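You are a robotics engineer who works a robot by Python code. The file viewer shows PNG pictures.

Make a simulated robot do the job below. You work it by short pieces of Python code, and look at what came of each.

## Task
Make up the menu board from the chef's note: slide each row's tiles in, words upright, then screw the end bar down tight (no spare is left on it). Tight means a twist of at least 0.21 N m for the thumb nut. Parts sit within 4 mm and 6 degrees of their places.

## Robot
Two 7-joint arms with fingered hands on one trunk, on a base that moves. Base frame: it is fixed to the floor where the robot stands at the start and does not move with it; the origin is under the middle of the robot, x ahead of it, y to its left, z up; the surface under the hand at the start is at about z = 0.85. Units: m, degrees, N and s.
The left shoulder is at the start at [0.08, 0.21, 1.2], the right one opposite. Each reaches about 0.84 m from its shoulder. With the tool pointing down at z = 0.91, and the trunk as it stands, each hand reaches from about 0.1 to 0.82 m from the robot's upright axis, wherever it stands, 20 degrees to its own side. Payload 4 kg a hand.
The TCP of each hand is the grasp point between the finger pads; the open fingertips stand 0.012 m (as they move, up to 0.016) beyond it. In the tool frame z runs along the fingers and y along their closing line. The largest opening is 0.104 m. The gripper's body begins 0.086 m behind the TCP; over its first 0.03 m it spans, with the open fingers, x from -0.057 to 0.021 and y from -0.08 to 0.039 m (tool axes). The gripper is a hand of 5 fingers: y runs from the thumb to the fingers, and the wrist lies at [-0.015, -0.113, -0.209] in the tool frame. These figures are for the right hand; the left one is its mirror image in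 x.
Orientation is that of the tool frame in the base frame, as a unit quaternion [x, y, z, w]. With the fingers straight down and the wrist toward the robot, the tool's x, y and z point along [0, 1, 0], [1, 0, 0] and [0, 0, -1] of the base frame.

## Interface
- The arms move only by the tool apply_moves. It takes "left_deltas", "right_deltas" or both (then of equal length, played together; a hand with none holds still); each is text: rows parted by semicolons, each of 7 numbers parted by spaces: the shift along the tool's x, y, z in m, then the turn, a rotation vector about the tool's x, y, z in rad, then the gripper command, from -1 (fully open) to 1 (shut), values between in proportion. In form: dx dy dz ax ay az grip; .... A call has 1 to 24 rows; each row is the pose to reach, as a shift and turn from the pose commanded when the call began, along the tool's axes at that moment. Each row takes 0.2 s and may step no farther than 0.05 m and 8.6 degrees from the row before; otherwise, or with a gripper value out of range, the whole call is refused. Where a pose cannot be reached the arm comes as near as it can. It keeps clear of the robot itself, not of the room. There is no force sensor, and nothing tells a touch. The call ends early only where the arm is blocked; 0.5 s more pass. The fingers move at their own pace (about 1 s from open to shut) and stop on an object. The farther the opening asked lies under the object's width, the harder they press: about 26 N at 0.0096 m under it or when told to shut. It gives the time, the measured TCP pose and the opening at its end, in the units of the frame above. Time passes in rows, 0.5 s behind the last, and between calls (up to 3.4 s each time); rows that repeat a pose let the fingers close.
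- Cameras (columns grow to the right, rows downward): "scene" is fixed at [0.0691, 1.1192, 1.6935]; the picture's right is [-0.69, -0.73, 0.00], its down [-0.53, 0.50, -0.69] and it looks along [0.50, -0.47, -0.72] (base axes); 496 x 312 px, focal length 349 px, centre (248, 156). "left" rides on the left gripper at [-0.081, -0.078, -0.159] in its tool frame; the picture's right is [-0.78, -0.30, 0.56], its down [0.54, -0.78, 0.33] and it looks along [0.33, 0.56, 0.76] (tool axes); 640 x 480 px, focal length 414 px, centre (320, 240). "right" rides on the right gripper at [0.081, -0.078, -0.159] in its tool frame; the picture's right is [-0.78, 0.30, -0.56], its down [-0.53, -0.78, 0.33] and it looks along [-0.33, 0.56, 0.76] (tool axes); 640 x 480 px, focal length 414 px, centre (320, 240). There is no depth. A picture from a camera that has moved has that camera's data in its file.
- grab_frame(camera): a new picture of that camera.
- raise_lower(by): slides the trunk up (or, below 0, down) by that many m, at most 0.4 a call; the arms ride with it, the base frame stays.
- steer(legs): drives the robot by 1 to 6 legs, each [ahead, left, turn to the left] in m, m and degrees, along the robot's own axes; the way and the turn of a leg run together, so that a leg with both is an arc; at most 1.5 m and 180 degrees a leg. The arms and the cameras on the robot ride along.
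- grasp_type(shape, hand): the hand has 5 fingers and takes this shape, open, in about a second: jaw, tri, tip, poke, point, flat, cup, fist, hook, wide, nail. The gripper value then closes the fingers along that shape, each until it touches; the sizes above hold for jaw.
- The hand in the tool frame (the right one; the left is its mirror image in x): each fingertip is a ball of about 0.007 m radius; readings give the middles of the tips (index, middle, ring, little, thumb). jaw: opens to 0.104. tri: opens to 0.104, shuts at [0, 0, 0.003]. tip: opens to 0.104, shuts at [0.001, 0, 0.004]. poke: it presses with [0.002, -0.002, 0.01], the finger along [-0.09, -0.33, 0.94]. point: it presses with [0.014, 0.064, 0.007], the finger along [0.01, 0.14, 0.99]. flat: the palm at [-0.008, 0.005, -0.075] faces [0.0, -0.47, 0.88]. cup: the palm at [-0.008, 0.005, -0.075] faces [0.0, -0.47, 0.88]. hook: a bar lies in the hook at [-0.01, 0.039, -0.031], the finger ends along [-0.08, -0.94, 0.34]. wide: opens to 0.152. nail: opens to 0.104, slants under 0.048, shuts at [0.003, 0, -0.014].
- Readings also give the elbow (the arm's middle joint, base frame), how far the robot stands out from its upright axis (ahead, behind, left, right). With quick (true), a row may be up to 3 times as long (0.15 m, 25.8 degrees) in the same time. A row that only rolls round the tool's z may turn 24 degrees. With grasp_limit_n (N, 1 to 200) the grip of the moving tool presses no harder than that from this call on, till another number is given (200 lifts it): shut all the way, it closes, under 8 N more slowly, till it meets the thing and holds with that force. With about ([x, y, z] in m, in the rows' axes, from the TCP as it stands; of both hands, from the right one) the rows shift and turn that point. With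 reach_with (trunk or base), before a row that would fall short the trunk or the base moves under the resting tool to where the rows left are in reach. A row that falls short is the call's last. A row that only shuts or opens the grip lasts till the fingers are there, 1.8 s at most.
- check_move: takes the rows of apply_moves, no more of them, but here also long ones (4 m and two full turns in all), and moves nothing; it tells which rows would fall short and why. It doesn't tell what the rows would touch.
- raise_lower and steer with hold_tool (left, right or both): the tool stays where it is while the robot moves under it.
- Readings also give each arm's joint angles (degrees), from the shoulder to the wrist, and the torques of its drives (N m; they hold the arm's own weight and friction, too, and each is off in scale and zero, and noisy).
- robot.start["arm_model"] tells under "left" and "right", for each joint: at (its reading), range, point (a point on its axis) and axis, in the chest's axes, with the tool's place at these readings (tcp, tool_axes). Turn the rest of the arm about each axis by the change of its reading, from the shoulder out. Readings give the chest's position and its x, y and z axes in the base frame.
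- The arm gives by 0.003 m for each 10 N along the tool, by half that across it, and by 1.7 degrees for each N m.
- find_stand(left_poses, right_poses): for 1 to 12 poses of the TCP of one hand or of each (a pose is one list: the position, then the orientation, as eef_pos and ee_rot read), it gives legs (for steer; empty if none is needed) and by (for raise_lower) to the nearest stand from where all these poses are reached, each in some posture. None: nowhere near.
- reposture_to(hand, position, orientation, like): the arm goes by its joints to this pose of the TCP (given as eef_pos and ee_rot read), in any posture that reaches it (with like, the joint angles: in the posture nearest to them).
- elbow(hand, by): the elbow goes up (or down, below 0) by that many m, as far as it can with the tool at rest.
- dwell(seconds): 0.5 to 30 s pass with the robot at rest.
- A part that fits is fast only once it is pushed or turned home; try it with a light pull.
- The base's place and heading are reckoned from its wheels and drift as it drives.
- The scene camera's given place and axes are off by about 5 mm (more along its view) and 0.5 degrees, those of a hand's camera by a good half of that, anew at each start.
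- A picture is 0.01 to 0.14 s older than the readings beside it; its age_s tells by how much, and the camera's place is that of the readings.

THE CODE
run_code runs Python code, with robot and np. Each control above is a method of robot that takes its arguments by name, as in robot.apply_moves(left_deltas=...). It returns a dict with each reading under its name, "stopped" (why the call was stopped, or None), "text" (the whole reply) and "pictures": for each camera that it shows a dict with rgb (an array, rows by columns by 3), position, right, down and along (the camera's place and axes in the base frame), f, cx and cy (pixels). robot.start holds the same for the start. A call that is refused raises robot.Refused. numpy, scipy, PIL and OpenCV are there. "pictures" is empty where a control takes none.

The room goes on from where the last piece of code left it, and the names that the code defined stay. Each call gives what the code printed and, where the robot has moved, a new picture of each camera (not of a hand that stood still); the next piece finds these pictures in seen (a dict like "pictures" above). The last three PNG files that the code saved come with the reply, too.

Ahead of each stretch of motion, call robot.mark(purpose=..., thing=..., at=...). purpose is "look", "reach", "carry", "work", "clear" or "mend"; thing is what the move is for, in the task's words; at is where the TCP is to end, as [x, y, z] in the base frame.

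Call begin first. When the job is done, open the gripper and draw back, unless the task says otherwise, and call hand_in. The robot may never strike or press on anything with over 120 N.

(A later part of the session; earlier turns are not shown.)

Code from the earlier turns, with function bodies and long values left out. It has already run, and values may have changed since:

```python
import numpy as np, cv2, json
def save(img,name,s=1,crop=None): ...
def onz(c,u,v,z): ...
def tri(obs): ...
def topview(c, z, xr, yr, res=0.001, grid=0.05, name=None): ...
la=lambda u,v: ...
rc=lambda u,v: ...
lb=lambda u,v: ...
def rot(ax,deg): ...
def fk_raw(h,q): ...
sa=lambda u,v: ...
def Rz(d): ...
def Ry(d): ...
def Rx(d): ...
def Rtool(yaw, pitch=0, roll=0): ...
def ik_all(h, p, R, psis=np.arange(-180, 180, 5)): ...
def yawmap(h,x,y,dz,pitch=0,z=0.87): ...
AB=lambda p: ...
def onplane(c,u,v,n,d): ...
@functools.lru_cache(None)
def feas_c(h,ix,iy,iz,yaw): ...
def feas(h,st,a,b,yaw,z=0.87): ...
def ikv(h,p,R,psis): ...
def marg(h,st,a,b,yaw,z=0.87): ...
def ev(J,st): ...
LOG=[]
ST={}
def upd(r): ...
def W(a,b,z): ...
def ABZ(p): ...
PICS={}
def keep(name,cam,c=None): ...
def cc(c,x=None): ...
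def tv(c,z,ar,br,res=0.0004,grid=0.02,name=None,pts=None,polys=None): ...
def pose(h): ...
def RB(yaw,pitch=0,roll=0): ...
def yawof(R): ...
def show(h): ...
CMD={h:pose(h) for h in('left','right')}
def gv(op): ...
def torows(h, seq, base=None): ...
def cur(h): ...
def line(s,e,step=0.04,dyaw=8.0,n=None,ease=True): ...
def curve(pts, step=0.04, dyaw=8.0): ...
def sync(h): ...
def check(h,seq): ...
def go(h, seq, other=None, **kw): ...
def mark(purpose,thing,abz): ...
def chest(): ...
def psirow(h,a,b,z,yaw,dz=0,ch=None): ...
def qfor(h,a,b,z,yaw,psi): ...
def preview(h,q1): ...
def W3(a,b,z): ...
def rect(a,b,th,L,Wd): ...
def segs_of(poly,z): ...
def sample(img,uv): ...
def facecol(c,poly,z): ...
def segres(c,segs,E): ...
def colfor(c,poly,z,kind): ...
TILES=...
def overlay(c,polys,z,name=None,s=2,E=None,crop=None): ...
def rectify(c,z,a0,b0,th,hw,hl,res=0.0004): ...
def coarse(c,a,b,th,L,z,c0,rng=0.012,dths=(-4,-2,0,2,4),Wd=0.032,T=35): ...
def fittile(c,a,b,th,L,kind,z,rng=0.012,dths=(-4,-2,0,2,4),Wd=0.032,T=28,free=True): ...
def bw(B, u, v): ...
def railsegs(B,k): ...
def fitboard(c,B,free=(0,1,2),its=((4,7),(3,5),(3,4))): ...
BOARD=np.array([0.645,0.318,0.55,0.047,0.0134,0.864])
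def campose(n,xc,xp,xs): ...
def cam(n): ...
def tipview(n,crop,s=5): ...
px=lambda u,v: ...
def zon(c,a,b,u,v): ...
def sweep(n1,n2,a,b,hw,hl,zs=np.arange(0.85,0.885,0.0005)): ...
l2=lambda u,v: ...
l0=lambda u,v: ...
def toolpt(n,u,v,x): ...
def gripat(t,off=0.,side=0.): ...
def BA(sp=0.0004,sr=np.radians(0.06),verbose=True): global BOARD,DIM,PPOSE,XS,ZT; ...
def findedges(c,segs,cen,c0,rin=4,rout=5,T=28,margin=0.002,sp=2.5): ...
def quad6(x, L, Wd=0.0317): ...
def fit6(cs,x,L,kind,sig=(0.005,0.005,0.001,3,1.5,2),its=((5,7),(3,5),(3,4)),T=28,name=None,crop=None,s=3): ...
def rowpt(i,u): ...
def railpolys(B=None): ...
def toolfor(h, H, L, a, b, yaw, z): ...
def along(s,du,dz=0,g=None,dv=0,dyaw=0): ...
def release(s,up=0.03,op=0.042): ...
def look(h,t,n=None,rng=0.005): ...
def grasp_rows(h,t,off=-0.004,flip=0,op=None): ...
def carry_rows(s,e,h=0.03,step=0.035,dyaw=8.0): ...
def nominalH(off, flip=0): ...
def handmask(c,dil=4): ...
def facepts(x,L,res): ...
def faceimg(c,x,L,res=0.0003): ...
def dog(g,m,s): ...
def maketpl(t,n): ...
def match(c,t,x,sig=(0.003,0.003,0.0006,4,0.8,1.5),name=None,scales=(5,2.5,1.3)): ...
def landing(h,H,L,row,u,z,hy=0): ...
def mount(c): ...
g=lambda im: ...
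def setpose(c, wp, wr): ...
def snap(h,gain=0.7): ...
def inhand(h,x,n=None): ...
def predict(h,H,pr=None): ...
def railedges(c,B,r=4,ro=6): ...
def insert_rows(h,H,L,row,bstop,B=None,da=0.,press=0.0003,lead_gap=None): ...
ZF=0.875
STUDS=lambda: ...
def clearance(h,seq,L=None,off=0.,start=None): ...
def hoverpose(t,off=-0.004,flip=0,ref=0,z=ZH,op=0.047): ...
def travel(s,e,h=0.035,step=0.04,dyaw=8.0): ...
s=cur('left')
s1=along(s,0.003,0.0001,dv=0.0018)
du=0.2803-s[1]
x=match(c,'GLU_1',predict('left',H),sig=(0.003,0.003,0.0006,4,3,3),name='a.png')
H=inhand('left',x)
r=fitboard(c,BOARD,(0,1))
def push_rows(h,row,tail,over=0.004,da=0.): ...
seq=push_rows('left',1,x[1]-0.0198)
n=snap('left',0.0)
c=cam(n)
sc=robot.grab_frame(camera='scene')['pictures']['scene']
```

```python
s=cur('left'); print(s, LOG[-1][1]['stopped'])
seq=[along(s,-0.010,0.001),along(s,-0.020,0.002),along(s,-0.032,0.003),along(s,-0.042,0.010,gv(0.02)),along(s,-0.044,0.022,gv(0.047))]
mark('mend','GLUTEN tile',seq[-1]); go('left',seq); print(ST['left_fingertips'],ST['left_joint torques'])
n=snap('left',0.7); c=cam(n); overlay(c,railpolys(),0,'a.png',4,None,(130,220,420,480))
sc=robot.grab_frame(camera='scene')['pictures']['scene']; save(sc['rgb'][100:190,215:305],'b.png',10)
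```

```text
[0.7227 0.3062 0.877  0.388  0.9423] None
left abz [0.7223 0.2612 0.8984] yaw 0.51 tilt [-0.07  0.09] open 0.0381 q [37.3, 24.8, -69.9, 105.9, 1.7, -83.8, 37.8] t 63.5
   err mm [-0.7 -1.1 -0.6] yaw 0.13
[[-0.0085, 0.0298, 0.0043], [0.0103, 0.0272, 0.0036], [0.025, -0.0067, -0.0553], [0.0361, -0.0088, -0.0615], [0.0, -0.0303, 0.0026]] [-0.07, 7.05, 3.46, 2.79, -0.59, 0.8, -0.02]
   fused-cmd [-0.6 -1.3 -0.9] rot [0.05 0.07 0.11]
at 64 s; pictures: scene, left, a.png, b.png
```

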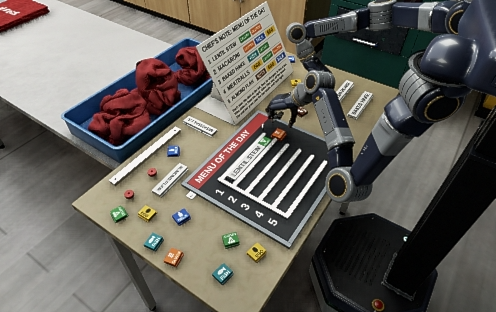

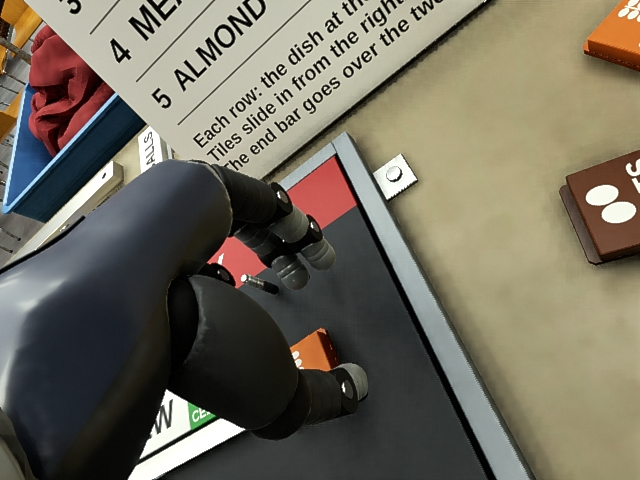

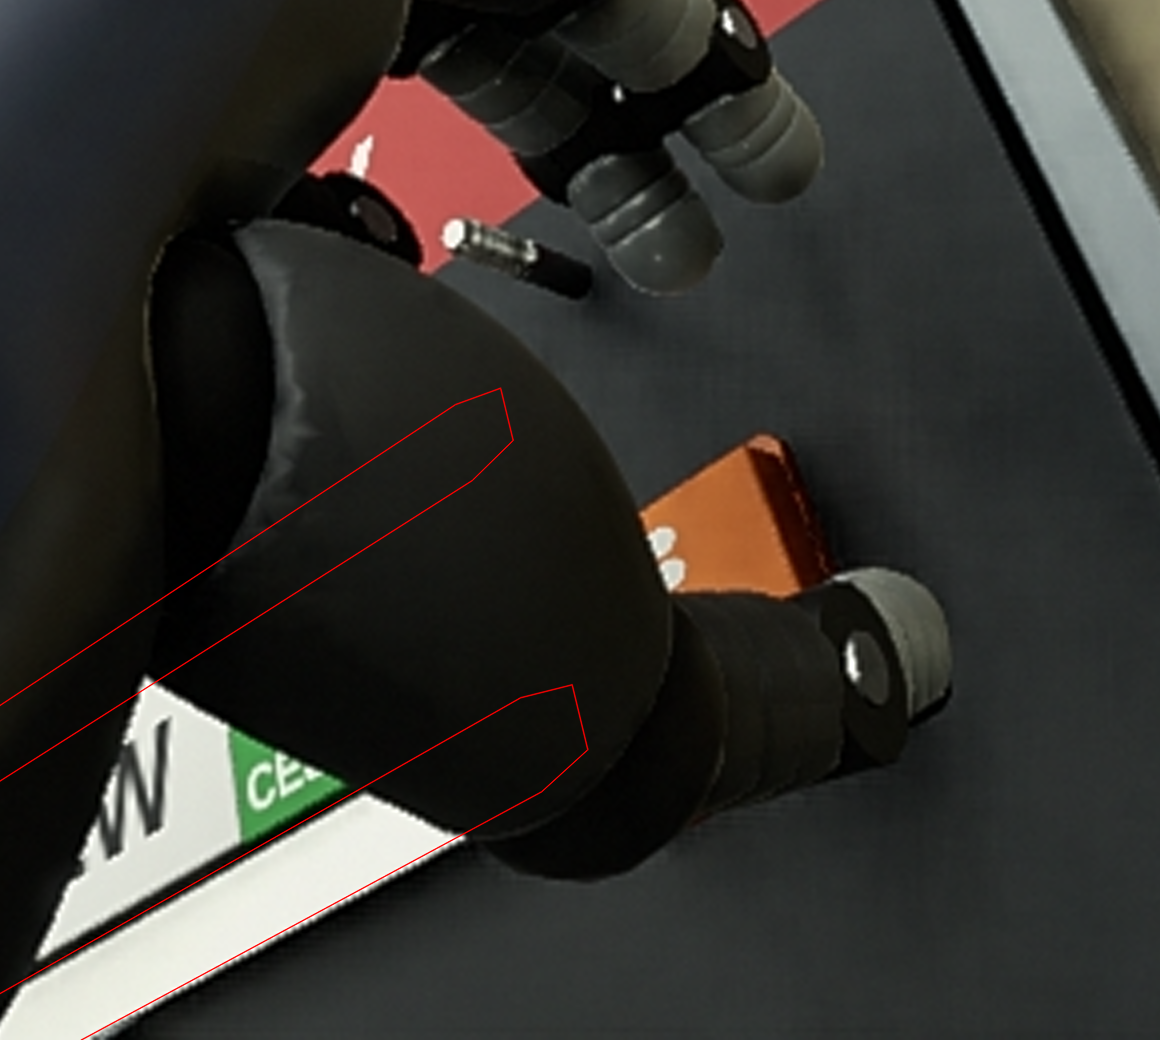

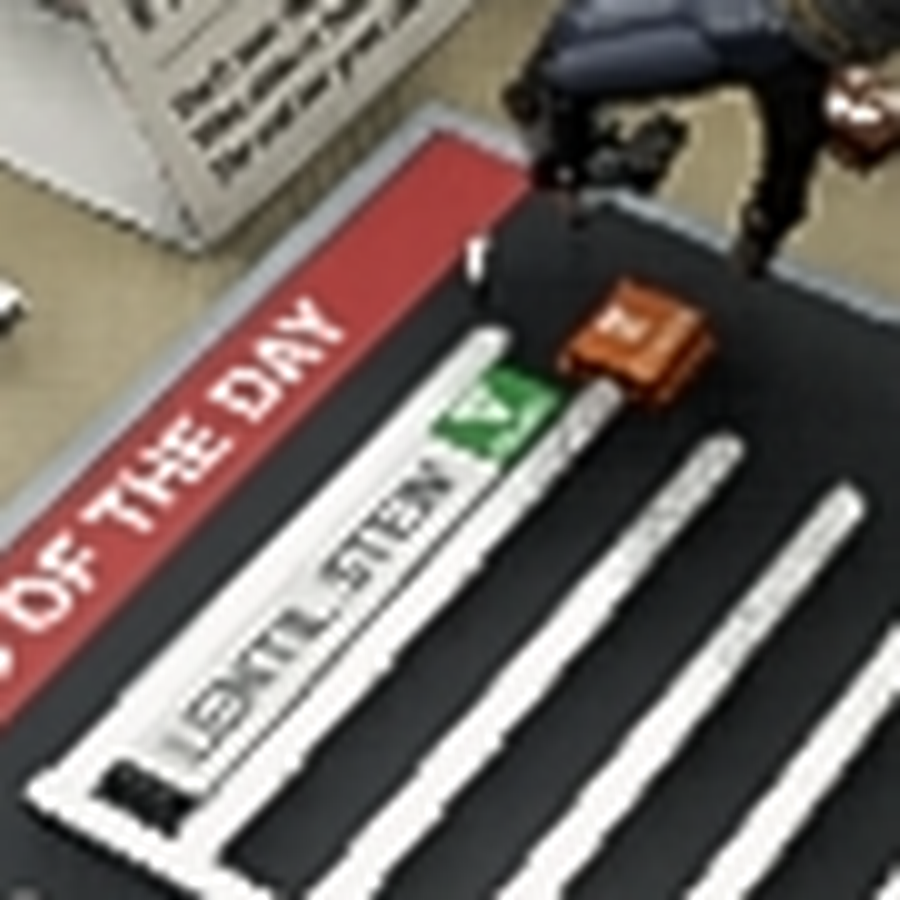

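```python
print('corner',ABZ(onz(c,130+747/4,220+447/4,ZF)),ABZ(onz(c,130+640/4,220+512/4,ZF)),ABZ(onz(c,130+803/4,220+590/4,ZF)))
xg=fit6([c],[0.713,0.290,ZF,-4,0,0],0.04,'orange',sig=(0.005,0.005,0.0002,6,0.1,0.1),its=((7,7),(4,5),(3,3)),name='a.png',s=4)
print(sorted(PICS.keys()))
g=lambda n,cr:(255*(PICS[n]['rgb']/255.)**0.45).astype(np.uint8)[cr[1]:cr[3],cr[0]:cr[2]]
save(np.hstack([g('R24',(270,180,370,300)),g('L32',(240,180,340,300))]),'b.png',8)
save((255*(PICS['R23']['rgb']/255.)**0.45).astype(np.uint8),'c.png',8,(20,190,140,300))
```

```text
corner [0.7281 0.2792 0.875 ] [0.7278 0.298  0.875 ] [0.7077 0.2779 0.875 ]
fit [ 0.7123  0.29    0.875   2.2034 -0.0008 -0.    ] [[15, 0, 0, 0]] rms 0.11
['L0', 'L1', 'L10', 'L11', 'L2', 'L25', 'L27', 'L28', 'L29', 'L3', 'L30', 'L31', 'L32', 'L33', 'L34', 'L4', 'L5', 'L6', 'L7', 'L8', 'L9', 'R0', 'R1', 'R2', 'R21', 'R22', 'R23', 'R24', 'R26', 'R2b', 'R2c', 'R2d', 'R2e', 'R2f', 'R2g', 'R3']
at 64 s; pictures: a.png, b.png, c.png
```

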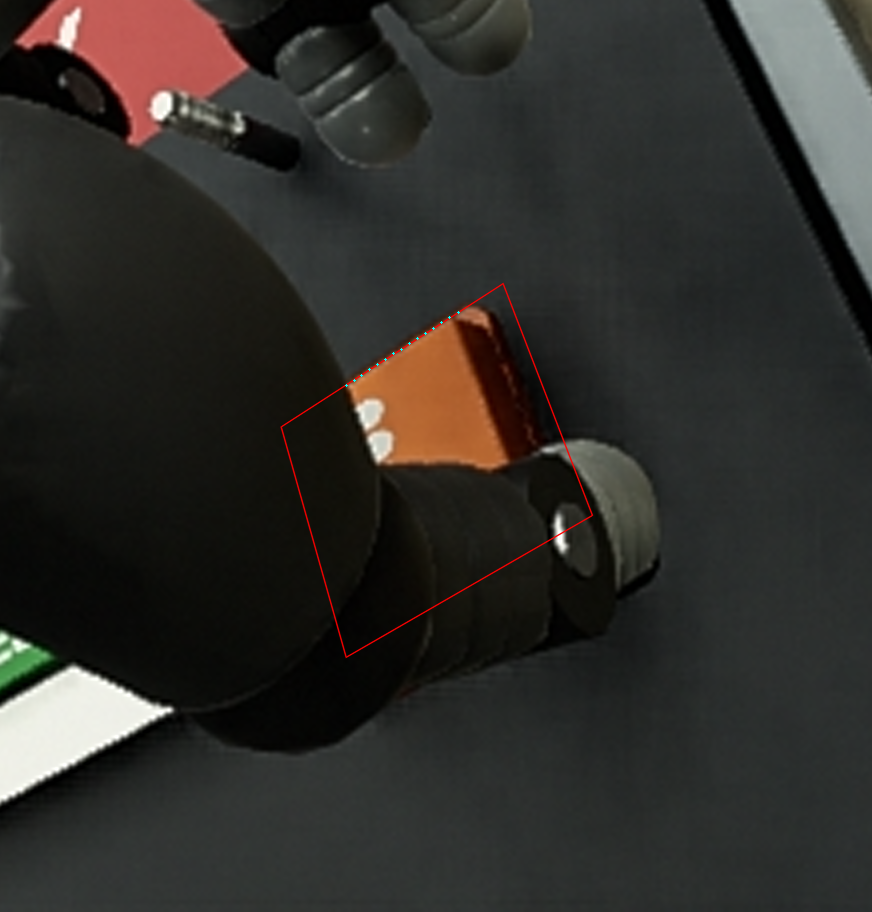

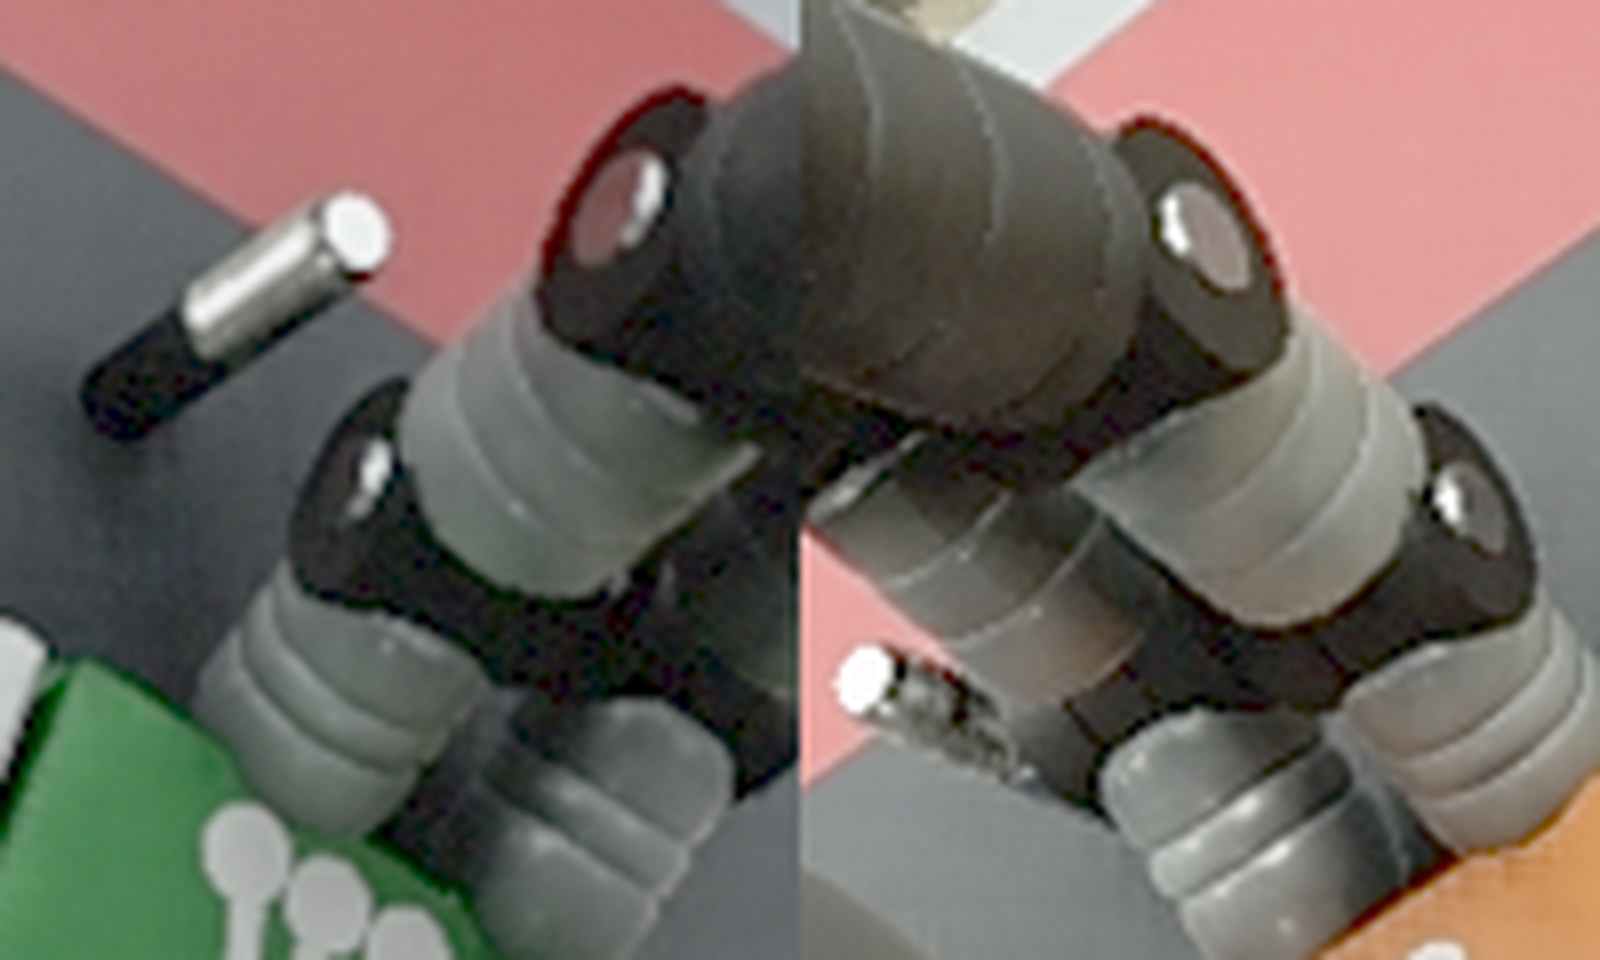

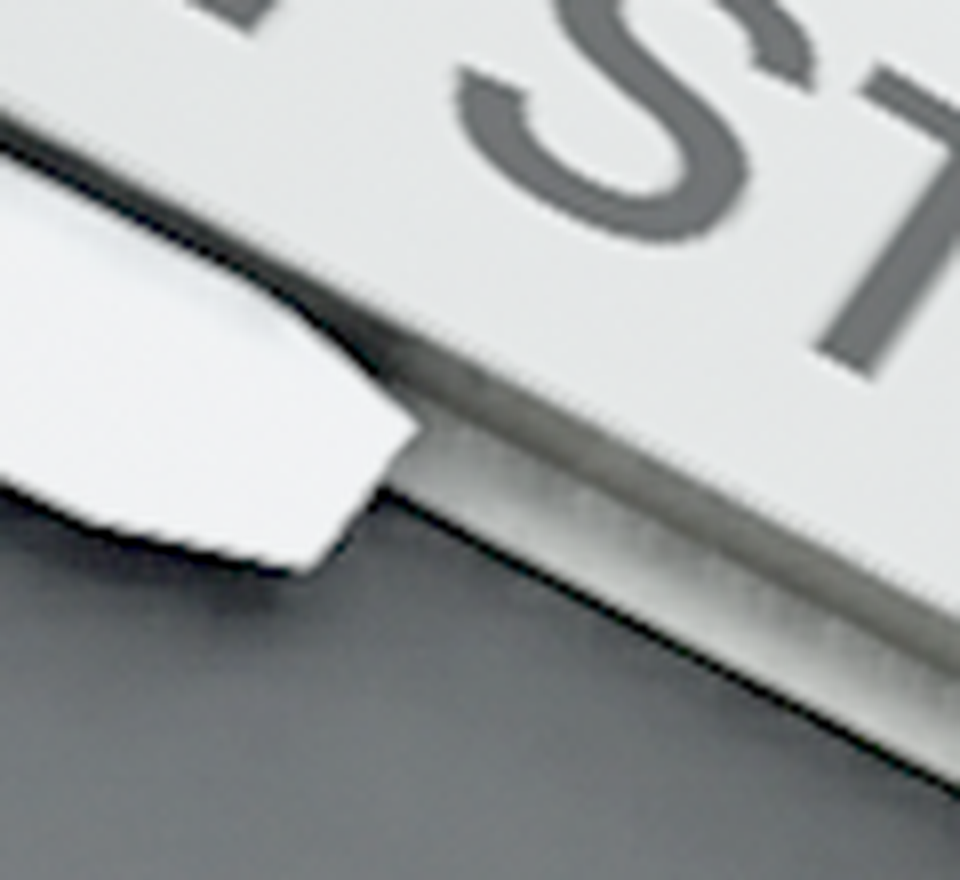

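```python
def toolpt(n,u,v,x):
    c=cam(n); p0,R=c['tool']; p=onplane(c,u,v,R[:,0],R[:,0]@p0+x); return R.T@(p-p0)
print('R DIP',toolpt('R24',270+362/8,180+482/8,0.0165),'rim',toolpt('R24',270+395/8,180+378/8,0.0165),toolpt('R24',270+305/8,180+470/8,0.0165),toolpt('R24',270+300/8,180+585/8,0.0165),'PIP',toolpt('R24',270+618/8,180+207/8,0.017))
q=lambda u,v:(240+(u-800)/8,180+v/8)
print('L DIP',toolpt('L32',*q(1470,507),-0.0165),'rim',toolpt('L32',*q(1430,403),-0.0165),toolpt('L32',*q(1510,500),-0.0165),toolpt('L32',*q(1530,600),-0.0165),'PIP',toolpt('L32',*q(1207,237),-0.017))
p,r=tri([(cam('R24'),270+356/8,180+233/8),(cam('L32'),*q(864,682)),(cam('L2'),330+200/8,50+707/8),(cam('L34'),130+455/4,220+234/4)]); print('stud top',ABZ(p),r, rowpt(1,-0.015))
print(np.linalg.norm(onz(cam('R24'),270+322/8,180+228/8,p[2])-onz(cam('R24'),270+391/8,180+238/8,p[2])), np.linalg.norm(onz(cam('R24'),270+178/8,180+305/8,0.877)-onz(cam('R24'),270+225/8,180+372/8,0.877)))
```

```text
R DIP [ 0.0165  0.0284 -0.008 ] rim [ 0.0165  0.0367 -0.0069] [0.0165 0.0331 0.001 ] [ 0.0165  0.0221 -0.0049] PIP [ 0.017   0.0384 -0.0288]
L DIP [-0.0165  0.0295 -0.0054] rim [-0.0165  0.0377 -0.0053] [-0.0165  0.0327  0.0008] [-0.0165  0.0238 -0.0021] PIP [-0.017   0.0393 -0.0276]
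stud top [0.7715 0.3034 0.8928] [array([0.5, 0.2]), array([-0.8,  1. ]), array([0. , 0.3]), array([ 0.6, -1.1])] [0.7313 0.3033]
0.004726001705765796 0.00492650052368141
at 64 s; pictures: none, as the robot has not moved
```

```python
TILES['GLU_1'][:3]=[0.7117,0.2984,1.8]
a,b,th=gripat('GLU_1',-0.0045,0.001); g=gv(0.045); s=cur('left'); print(s,a,b)
seq=[[0.716,0.278,0.899,th,g],[a,b-0.002,0.897,th,g],[a,b,0.890,th,g],[a,b,0.883,th,g],[a,b,0.879,th,g],[a,b,0.878,th,g],[a,b,0.878,th,1]]
clearance('left',seq)
mark('mend','GLUTEN tile',seq[-1]); go('left',seq); print(ST['left_fingertips'])
n=snap('left',0.4); c=cam(n); H=nominalH(-0.0045); x=predict('left',H); x[0]-=0.003; x=match(c,'GLU_1',x,sig=(0.003,0.003,0.0006,4,3,3),name='a.png'); H=inhand('left',x); print(H[0])
r=fitboard(c,BOARD,(0,1)); print(r[0],r[2],r[3])
```

```text
[0.7226 0.2613 0.8984 0.4661 0.0962] 0.7128408549762173 0.2939336312374323
   rows 7 stud clearance 7.8 mm (row 4), over tiles 26.0 mm (row 6)
left abz [0.714  0.2956 0.878 ] yaw 1.57 tilt [-0.16  0.02] open 0.0264 q [50.4, 17.3, -74.4, 107.3, -0.7, -78.9, 29.6] t 66.6
   err mm [1.2 1.6 0. ] yaw -0.23
[[-0.0089, 0.0215, 0.0038], [0.0079, 0.022, 0.0041], [0.0247, -0.0072, -0.0585], [0.0344, -0.008, -0.0643], [-0.0003, -0.0213, 0.0031]]
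   fused-cmd [1.4 1.3 0.1] rot [ 0.02  0.09 -0.26]
match GLU_1 [ 0.7142  0.2974  0.8753  1.15    0.2851 -1.3345] ncc 0.987 seen 0.69
[0.0029 0.0009 0.0027]
[0.6385 0.3177 0.388  0.0458 0.0128 0.8715] [22 19  8] 0.15757939321906228
at 67 s; pictures: scene, left, a.png
```

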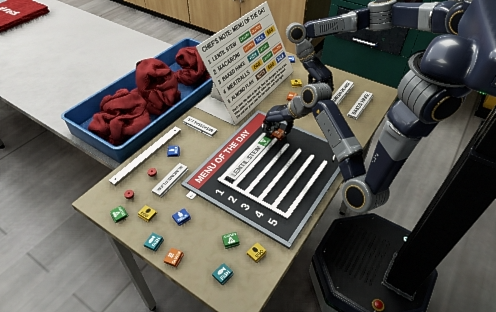

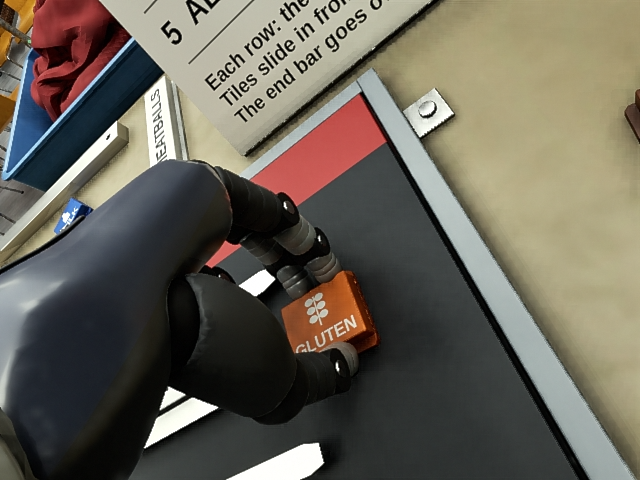

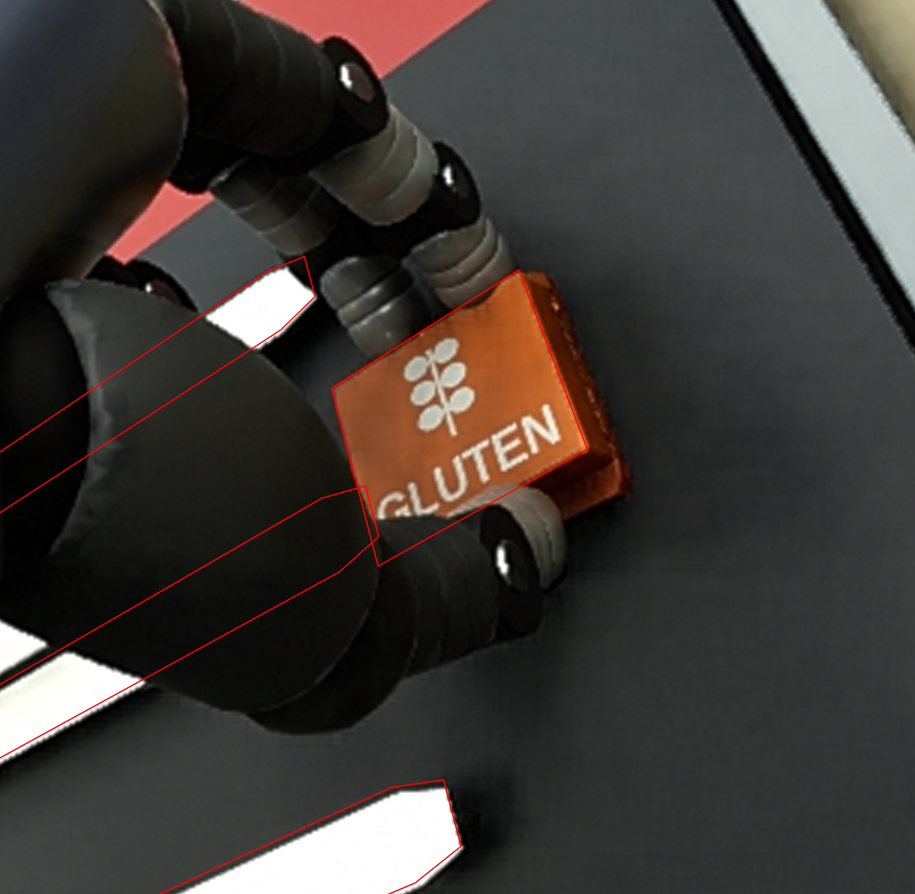

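```python
s=cur('left'); da=0.7304-x[0]; du=0.282-s[1]
seq=[along(s,du*0.4,0.0005,dv=da*0.08),along(s,du*0.85,0.0005,dv=da*0.4,dyaw=-0.4),along(s,du,0.0004,dv=da*0.8,dyaw=-0.7),along(s,du,0,dv=da,dyaw=-0.7)]
clearance('left',seq); mark('mend','GLUTEN tile',seq[-1]); go('left',seq)
n=snap('left',0.5); c=cam(n); x=match(c,'GLU_1',predict('left',H),sig=(0.003,0.003,0.0006,4,3,3),name='a.png'); H=inhand('left',x); print(H[0])
r=fitboard(c,BOARD,(0,1)); print(r[0],r[2],r[3],'tile off the row line (mm): %.1f'%((x[0]-bw(r[0],np.array(x[1]-0.318),np.array(2*r[0][3]))[0])*1e3))
```

```text
rows 4 stud clearance 4.4 mm (row 4), over tiles 26.2 mm (row 1)
left abz [0.7287 0.2835 0.8769] yaw 1.00 tilt [ 0.22 -0.27] open 0.0271 q [43.8, 21.8, -71.4, 103.9, 1.5, -78.4, 33.4] t 67.8
   err mm [-1.   1.4 -1.1] yaw 0.00
   fused-cmd [-0.4  1.1 -1.1] rot [-0.28 -0.24 -0.  ]
match GLU_1 [ 0.7299  0.2858  0.8748  0.7463  0.4067 -1.0014] ncc 0.985 seen 0.69
[0.0031 0.0004 0.0027]
[0.6389 0.3177 0.388  0.0458 0.0128 0.8715] [21 27  0] 0.2942665052770883 tile off the row line (mm): -0.9
at 68 s; pictures: scene, left, a.png
```

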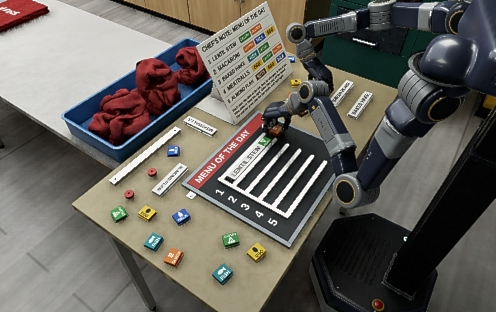

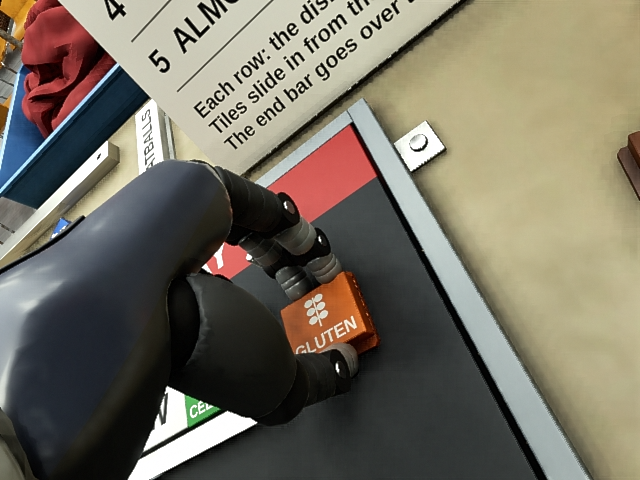

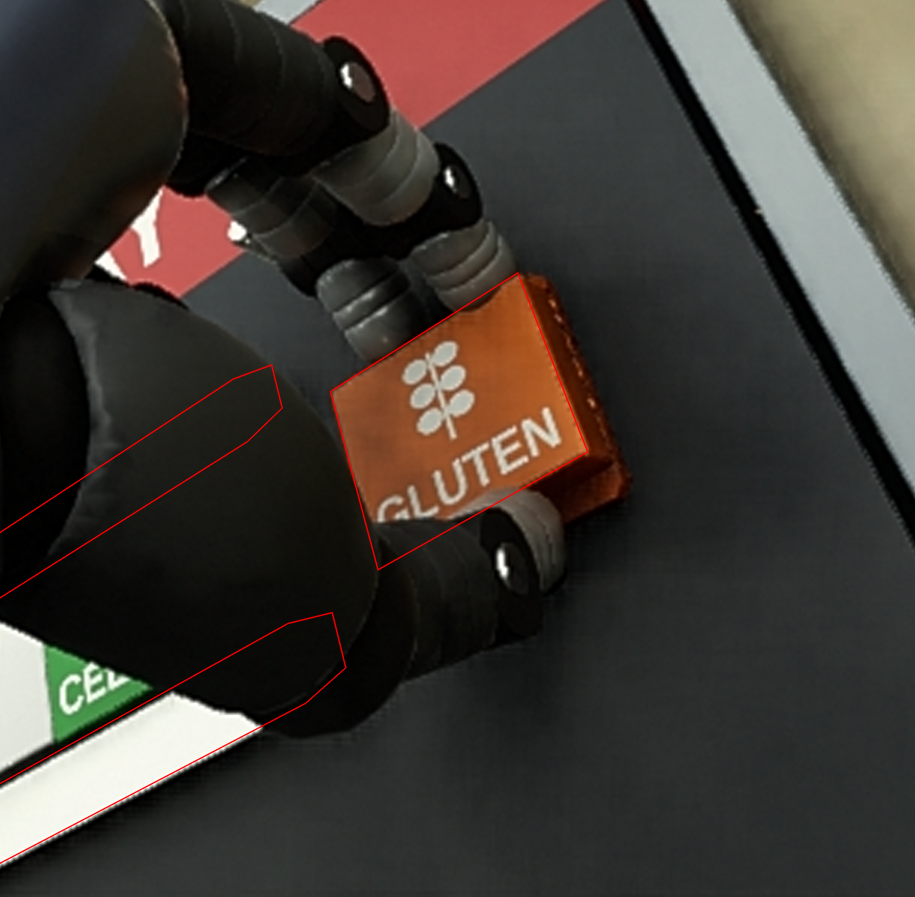

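```python
def pushpose(h,row,u,z,B=None,ref=None):
    # u: place of the fingertips' front, from the mouth
    B=BOARD if B is None else B; hy=180*round((cur(h)[3] if ref is None else ref)/180); flip=(hy%360!=0)
    return np.r_[bw(B,np.array(u-0.0118),np.array((3-row)*B[3]+(0.0007 if flip else -0.0007))),z,hy+B[2]+(23.4 if flip else -23.4),gv(0.005)]
def hop_rows(h,row,tail,B=None,dv=0.):
    s=along(cur(h),0,0,dv=dv); o=gv(0.041); top=0.893; u0=tail-rowpt(row,0)[1]-0.008
    a=np.r_[s[:2],top,s[3],o]; b=pushpose(h,row,u0,top,B)
    seq=[s] if dv else []
    seq+=[np.r_[s[:4],o],np.r_[s[:2],s[2]+0.007,s[3],o],a+(b-a)*[.1,.1,0,.1,0]]
    for k,dz in ((0.45,0.002),(0.8,0.002),(1,-0.001)): seq.append(a+(b-a)*k+[0,0,dz,0,0])
    return seq+[pushpose(h,row,u0,0.885,B),pushpose(h,row,u0,0.879,B),pushpose(h,row,u0+0.002,0.8772,B)]
Bn=r[0].copy(); seq=hop_rows('left',1,x[1]-0.0198,Bn,0.0007); clearance('left',seq[:4])
mark('work','row 1 tiles',seq[-1]); go('left',seq); print(ST['left_fingertips'])
n=snap('left',0.5); c=cam(n); x1=match(c,'GLU_1',x+[0.0007,0,0,0,0,0],sig=(0.003,0.003,0.0003,4,0.3,0.3),name='a.png')
r=fitboard(c,BOARD,(0,1)); print(r[0],r[2],r[3])
```

```text
rows 4 stud clearance 0.2 mm (row 2), over tiles 30.5 mm (row 1)
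left abz [0.7296 0.2483 0.8774] yaw -23.11 tilt [-0.26 -0.  ] open 0.0058 q [44.2, 28.1, -73.7, 101.0, 19.7, -71.5, 13.4] t 71.0
   err mm [-0.7  0.1  0.2] yaw -0.10
[[-0.0077, 0.0072, 0.0035], [0.0095, 0.0075, 0.0033], [0.0253, -0.0072, -0.0573], [0.0358, -0.0074, -0.0621], [-0.0008, -0.0057, 0.0016]]
   fused-cmd [-0.6 -0.2  0.3] rot [-0.01  0.27 -0.01]
code42:25: RuntimeWarning: invalid value encountered in divide
  return d/np.sqrt((d**2).sum()/max(m.sum(),1))
code42:32: RuntimeWarning: divide by zero encountered in scalar divide
  m=mT&faceimg(c,x,L)[1]; Td=dog(T,m,s); w=12/np.sqrt(m.sum())
code42:38: RuntimeWarning: Mean of empty slice.
  g,m2=faceimg(c,x,L); m=m2&mT; print('match',t,x.round(4),'ncc %.3f'%(dog(g,m,1.3)*dog(T,m,1.3))[m].mean(),'seen %.2f'%m.mean())
numpy/_core/_methods.py:144: RuntimeWarning: invalid value encountered in divide
  ret = ret.dtype.type(ret / rcount)
match GLU_1 [ 0.7306  0.2858  0.8748  0.7463  0.4067 -1.0014] ncc nan seen 0.00
[0.6384 0.3188 0.388  0.0458 0.0128 0.8715] [21  4  4] 0.07316306168967629
at 71 s; pictures: scene, left, a.png
```

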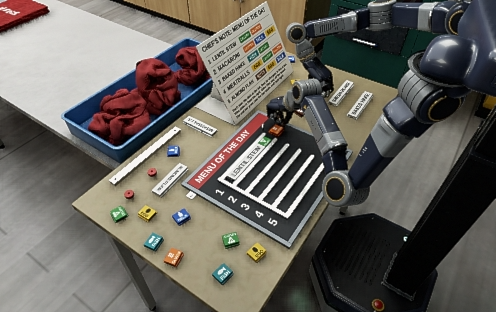

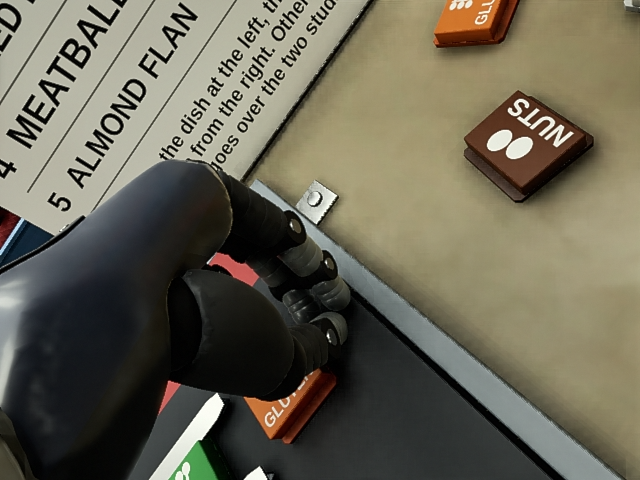

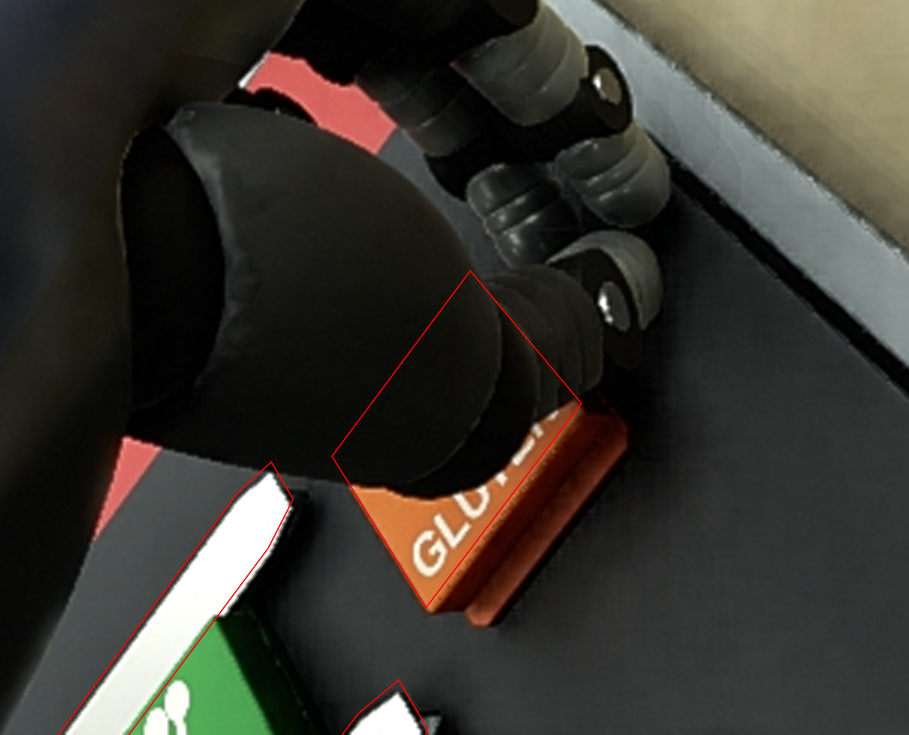

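```python
s=cur('left'); s[4]=gv(0.010); mark('work','row 1 tiles',s); go('left',[s]); print(ST['left_fingertips'])
def tipsab(h):
    p,R=CMD[h]; return [ABZ(p+R@np.array(ST[h+'_fingertips'][k])).round(4) for k in (0,1,4)]
print(tipsab('left'))
n=snap('left',0.3); c=cam(n); xg=fit6([c],x1,0.04,'orange',sig=(0.003,0.003,0.0002,3,0.1,0.1),its=((4,5),(3,3)))
r=fitboard(c,BOARD,(0,1)); print(r[0],r[2],r[3]); overlay(c,[quad6(xg,0.0395)]+railpolys(r[0]),0,'a.png',4,None,(130,220,420,480));
```

```text
left abz [0.7296 0.2483 0.8775] yaw -22.95 tilt [-0.21  0.15] open 0.0097 q [44.2, 28.1, -73.7, 101.0, 19.7, -71.5, 13.4] t 71.5
   err mm [-0.4  0.2  0.1] yaw 0.07
[[-0.0096, 0.0117, 0.0046], [0.0085, 0.0134, 0.0039], [0.0251, -0.007, -0.0547], [0.0358, -0.0079, -0.0624], [0.0006, -0.0131, 0.0028]]
[array([0.7371, 0.2347, 0.8728]), array([0.7457, 0.2507, 0.8735]), array([0.7182, 0.2537, 0.8746])]
   fused-cmd [-0.3 -0.1  0.3] rot [0.08 0.26 0.08]
fit [ 0.7292  0.2859  0.8748  1.6728  0.4032 -1.0044] [[0, 0, 28, 16]] rms 0.28
[0.6382 0.3187 0.388  0.0458 0.0128 0.8715] [21  4  4] 0.08977764488745531
at 72 s; pictures: scene, left, a.png
```

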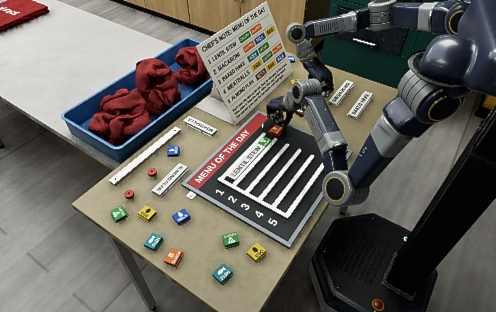

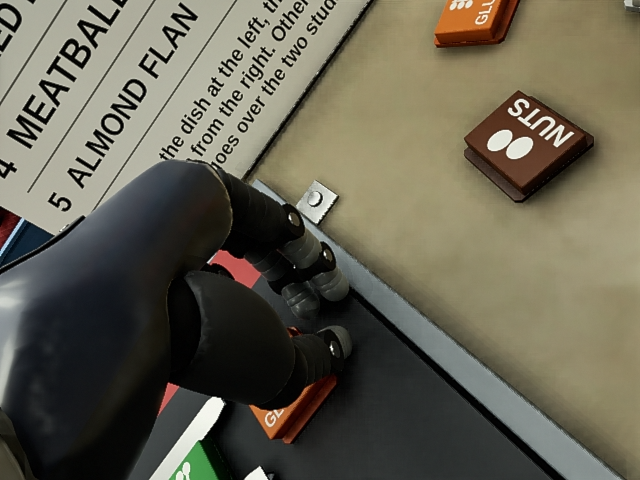

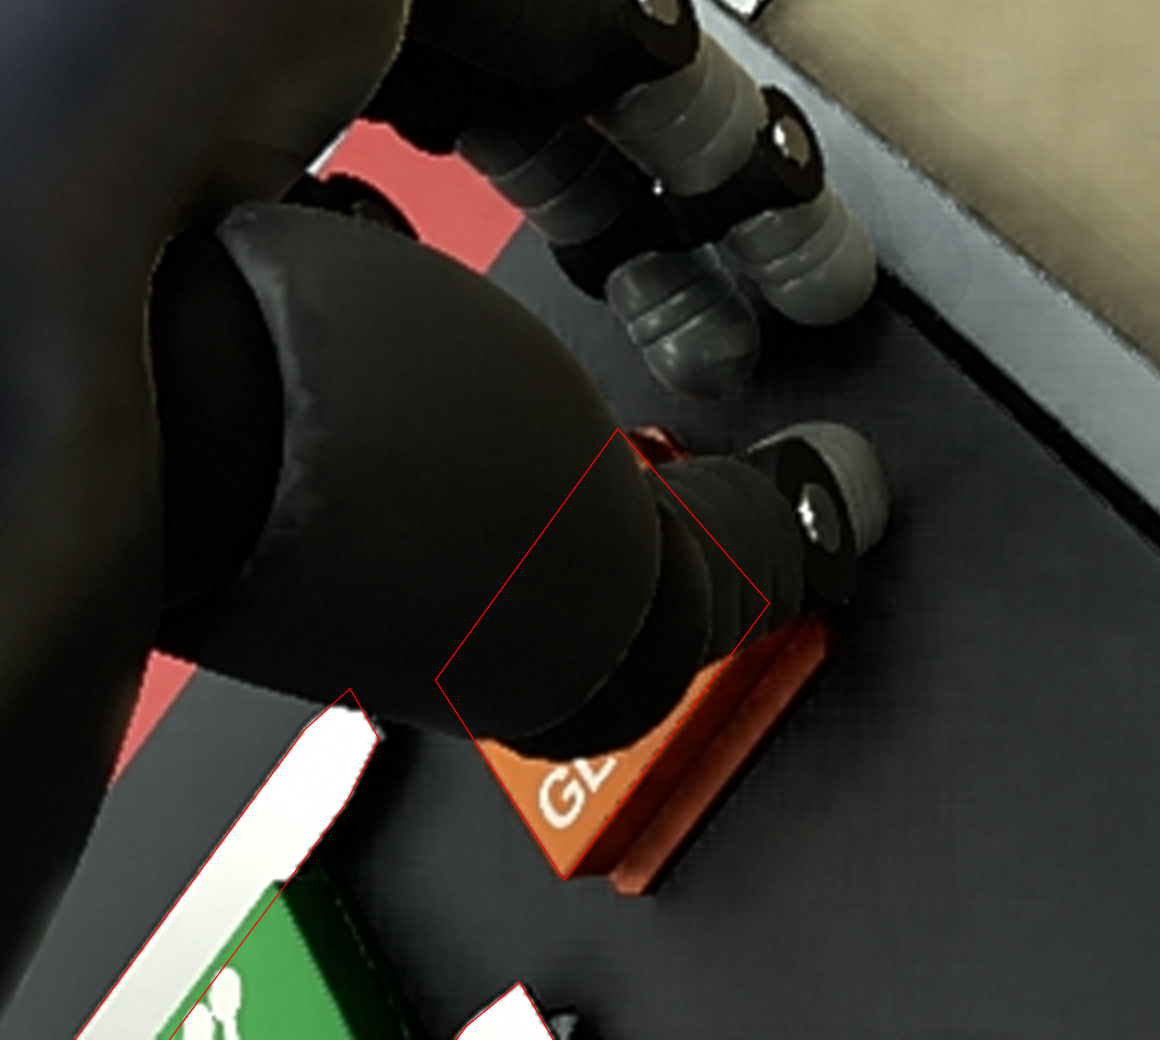

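```python
def pushpose(h,row,u,z,B=None,ref=None,tips=None):
    B=BOARD if B is None else B; hy=180*round((cur(h)[3] if ref is None else ref)/180); flip=(hy%360!=0)
    if tips is None: f=np.array([-0.009 if flip else 0.009,0.0128]); t=np.array([0.,-0.0131])
    else:
        T=np.array(tips); f=T[np.argmin(T[:2,0]) if flip else np.argmax(T[:2,0]),:2]; t=T[4,:2]
    d=f-t; psi=-np.degrees(np.arctan2(d[0],d[1])); yaw=hy+B[2]+psi; m=(f+t)/2
    off=ABZ(RB(yaw)@np.r_[m,0])[:2]
    return np.r_[bw(B,np.array(u-0.007),np.array((3-row)*B[3]))-off,z,yaw,gv(0.010)]
Bn=r[0].copy(); Bn[0]=0.6384; Bn[1]=0.3183; tp=ST['left_fingertips']
seq=[pushpose('left',1,u,0.877,Bn,tips=tp) for u in (-0.0575,-0.054,-0.050,-0.045,-0.040,-0.035,-0.032)]; print(cur('left'),seq[0])
mark('work','row 1 tiles',seq[-1]); go('left',seq); print(tipsab('left'),ST['left_joint torques'])
n=snap('left',0.3); c=cam(n); xg=fit6([c],[0.7298,0.306,ZF,0.4,0,0],0.04,'orange',sig=(0.003,0.003,0.0002,3,0.1,0.1),its=((5,6),(3,3)))
r=fitboard(c,BOARD,(0,1)); print(r[0],r[2],r[3]); overlay(c,[quad6(xg,0.0395)]+railpolys(r[0]),0,'a.png',4,None,(130,220,420,480));
```

```text
[  0.73     0.248    0.8775 -22.9909   0.8077] [  0.7291   0.2501   0.877  -16.212    0.8077]
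left abz [0.7287 0.276  0.8771] yaw -16.13 tilt [ 0.12 -0.2 ] open 0.0105 q [49.2, 24.1, -73.6, 103.1, 15.1, -72.4, 14.7] t 73.4
   err mm [-0.2  0.4  0.1] yaw 0.09
[array([0.7374, 0.2631, 0.8724]), array([0.7441, 0.28  , 0.8731]), array([0.7165, 0.2798, 0.8742])] [0.56, 5.6, 3.19, 3.1, -0.17, 0.98, -0.12]
   fused-cmd [-0.1 -0.4  0.1] rot [-0.13 -0.19  0.08]
fit [ 0.7301  0.3079  0.875   0.598   0.0022 -0.001 ] [[4, 12, 3, 0]] rms 0.20
[0.6386 0.3177 0.388  0.0458 0.0128 0.8715] [21  8  0] 0.22341114493170064
at 73 s; pictures: scene, left, a.png
```

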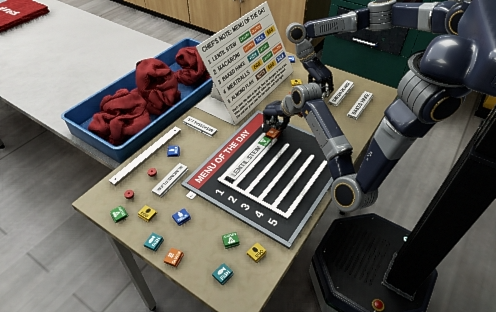

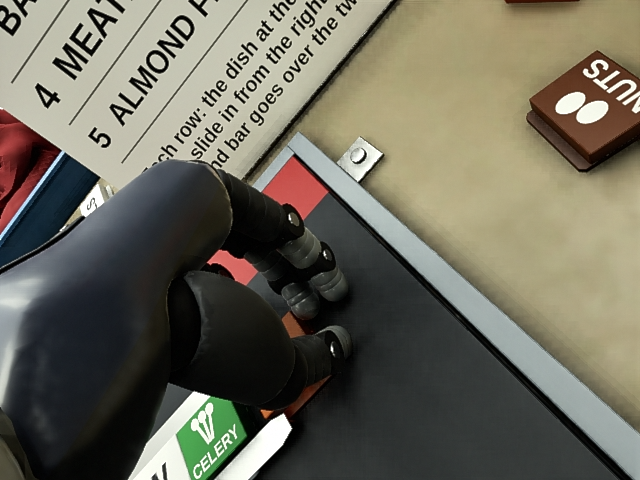

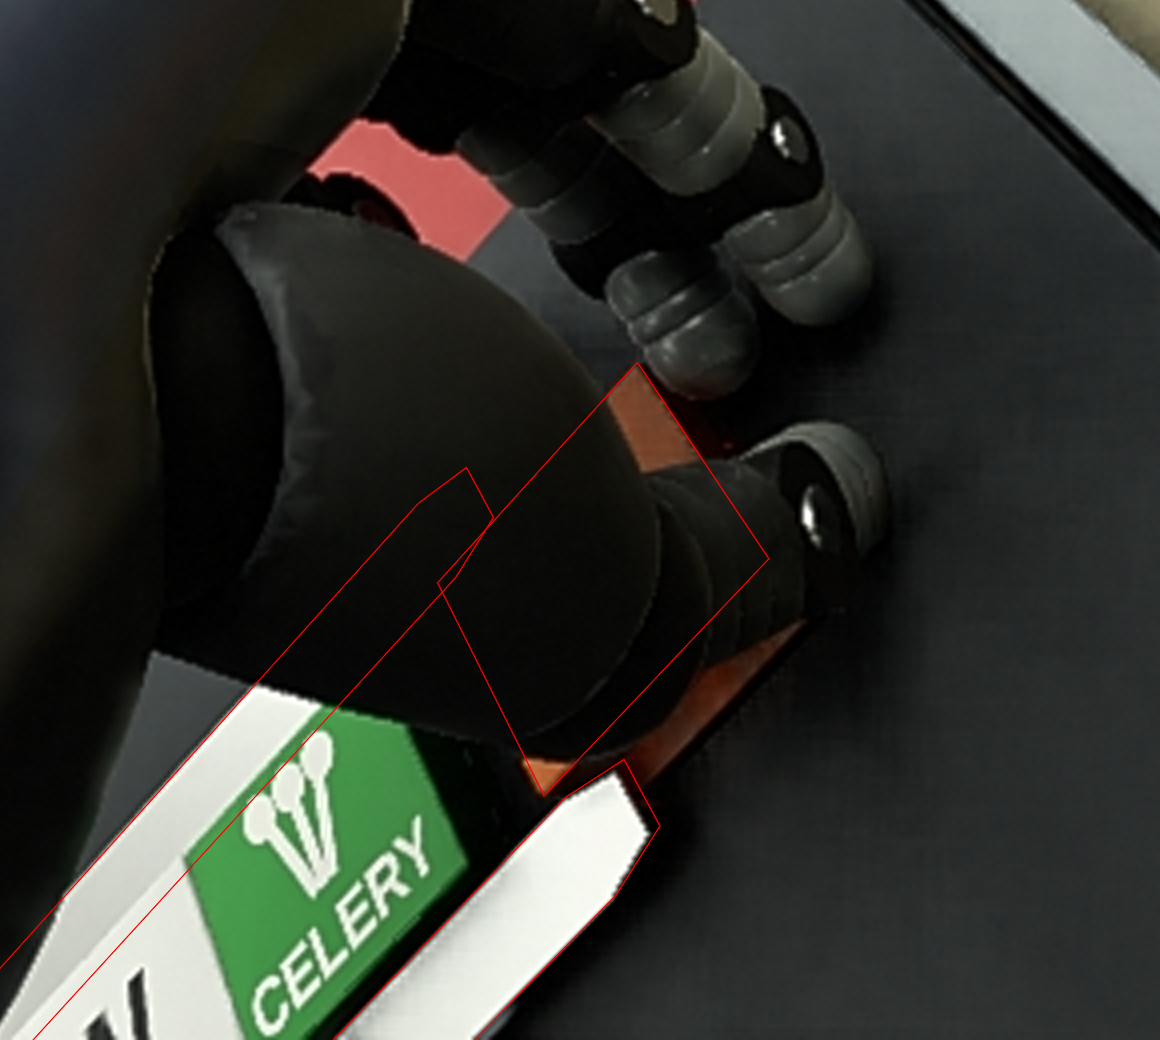

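```python
seq=[pushpose('left',1,u,0.877,Bn,tips=tp) for u in (-0.027,-0.020,-0.013,-0.007,-0.002,0.001,0.003)]
mark('work','row 1 tiles',seq[-1]); go('left',seq); print(tipsab('left'),ST['left_joint torques'])
n=snap('left',0.0); c=cam(n); xg=fit6([c],[0.7298,0.342,ZF,0.4,0,0],0.04,'orange',sig=(0.003,0.003,0.0002,3,0.1,0.1),its=((5,6),(3,3)))
r=fitboard(c,BOARD,(0,1)); print(r[0],r[2],r[3]); overlay(c,[quad6(xg,0.0395)]+railpolys(r[0]),0,'a.png',4,None,(130,220,420,480));
sc=robot.grab_frame(camera='scene')['pictures']['scene']; save(sc['rgb'][100:190,215:305],'b.png',10)
```

```text
left abz [0.7278 0.3086 0.878 ] yaw -16.37 tilt [ 0.18 -0.3 ] open 0.0109 q [57.4, 23.6, -75.0, 104.0, 19.2, -71.7, 8.0] t 75.3
   err mm [-0.8 -2.   1. ] yaw -0.16
[array([0.7372, 0.2981, 0.8724]), array([0.7439, 0.315 , 0.8731]), array([0.7166, 0.3127, 0.8744])] [1.44, 6.62, 4.66, 2.26, -1.14, 0.73, -0.26]
fit [ 0.7302  0.3392  0.875   0.4875  0.004  -0.0012] [[5, 11, 1, 1]] rms 0.30
[0.6384 0.3177 0.388  0.0458 0.0128 0.8715] [23 18  0] 0.22258011976057815
at 75 s; pictures: scene, left, a.png, b.png
```

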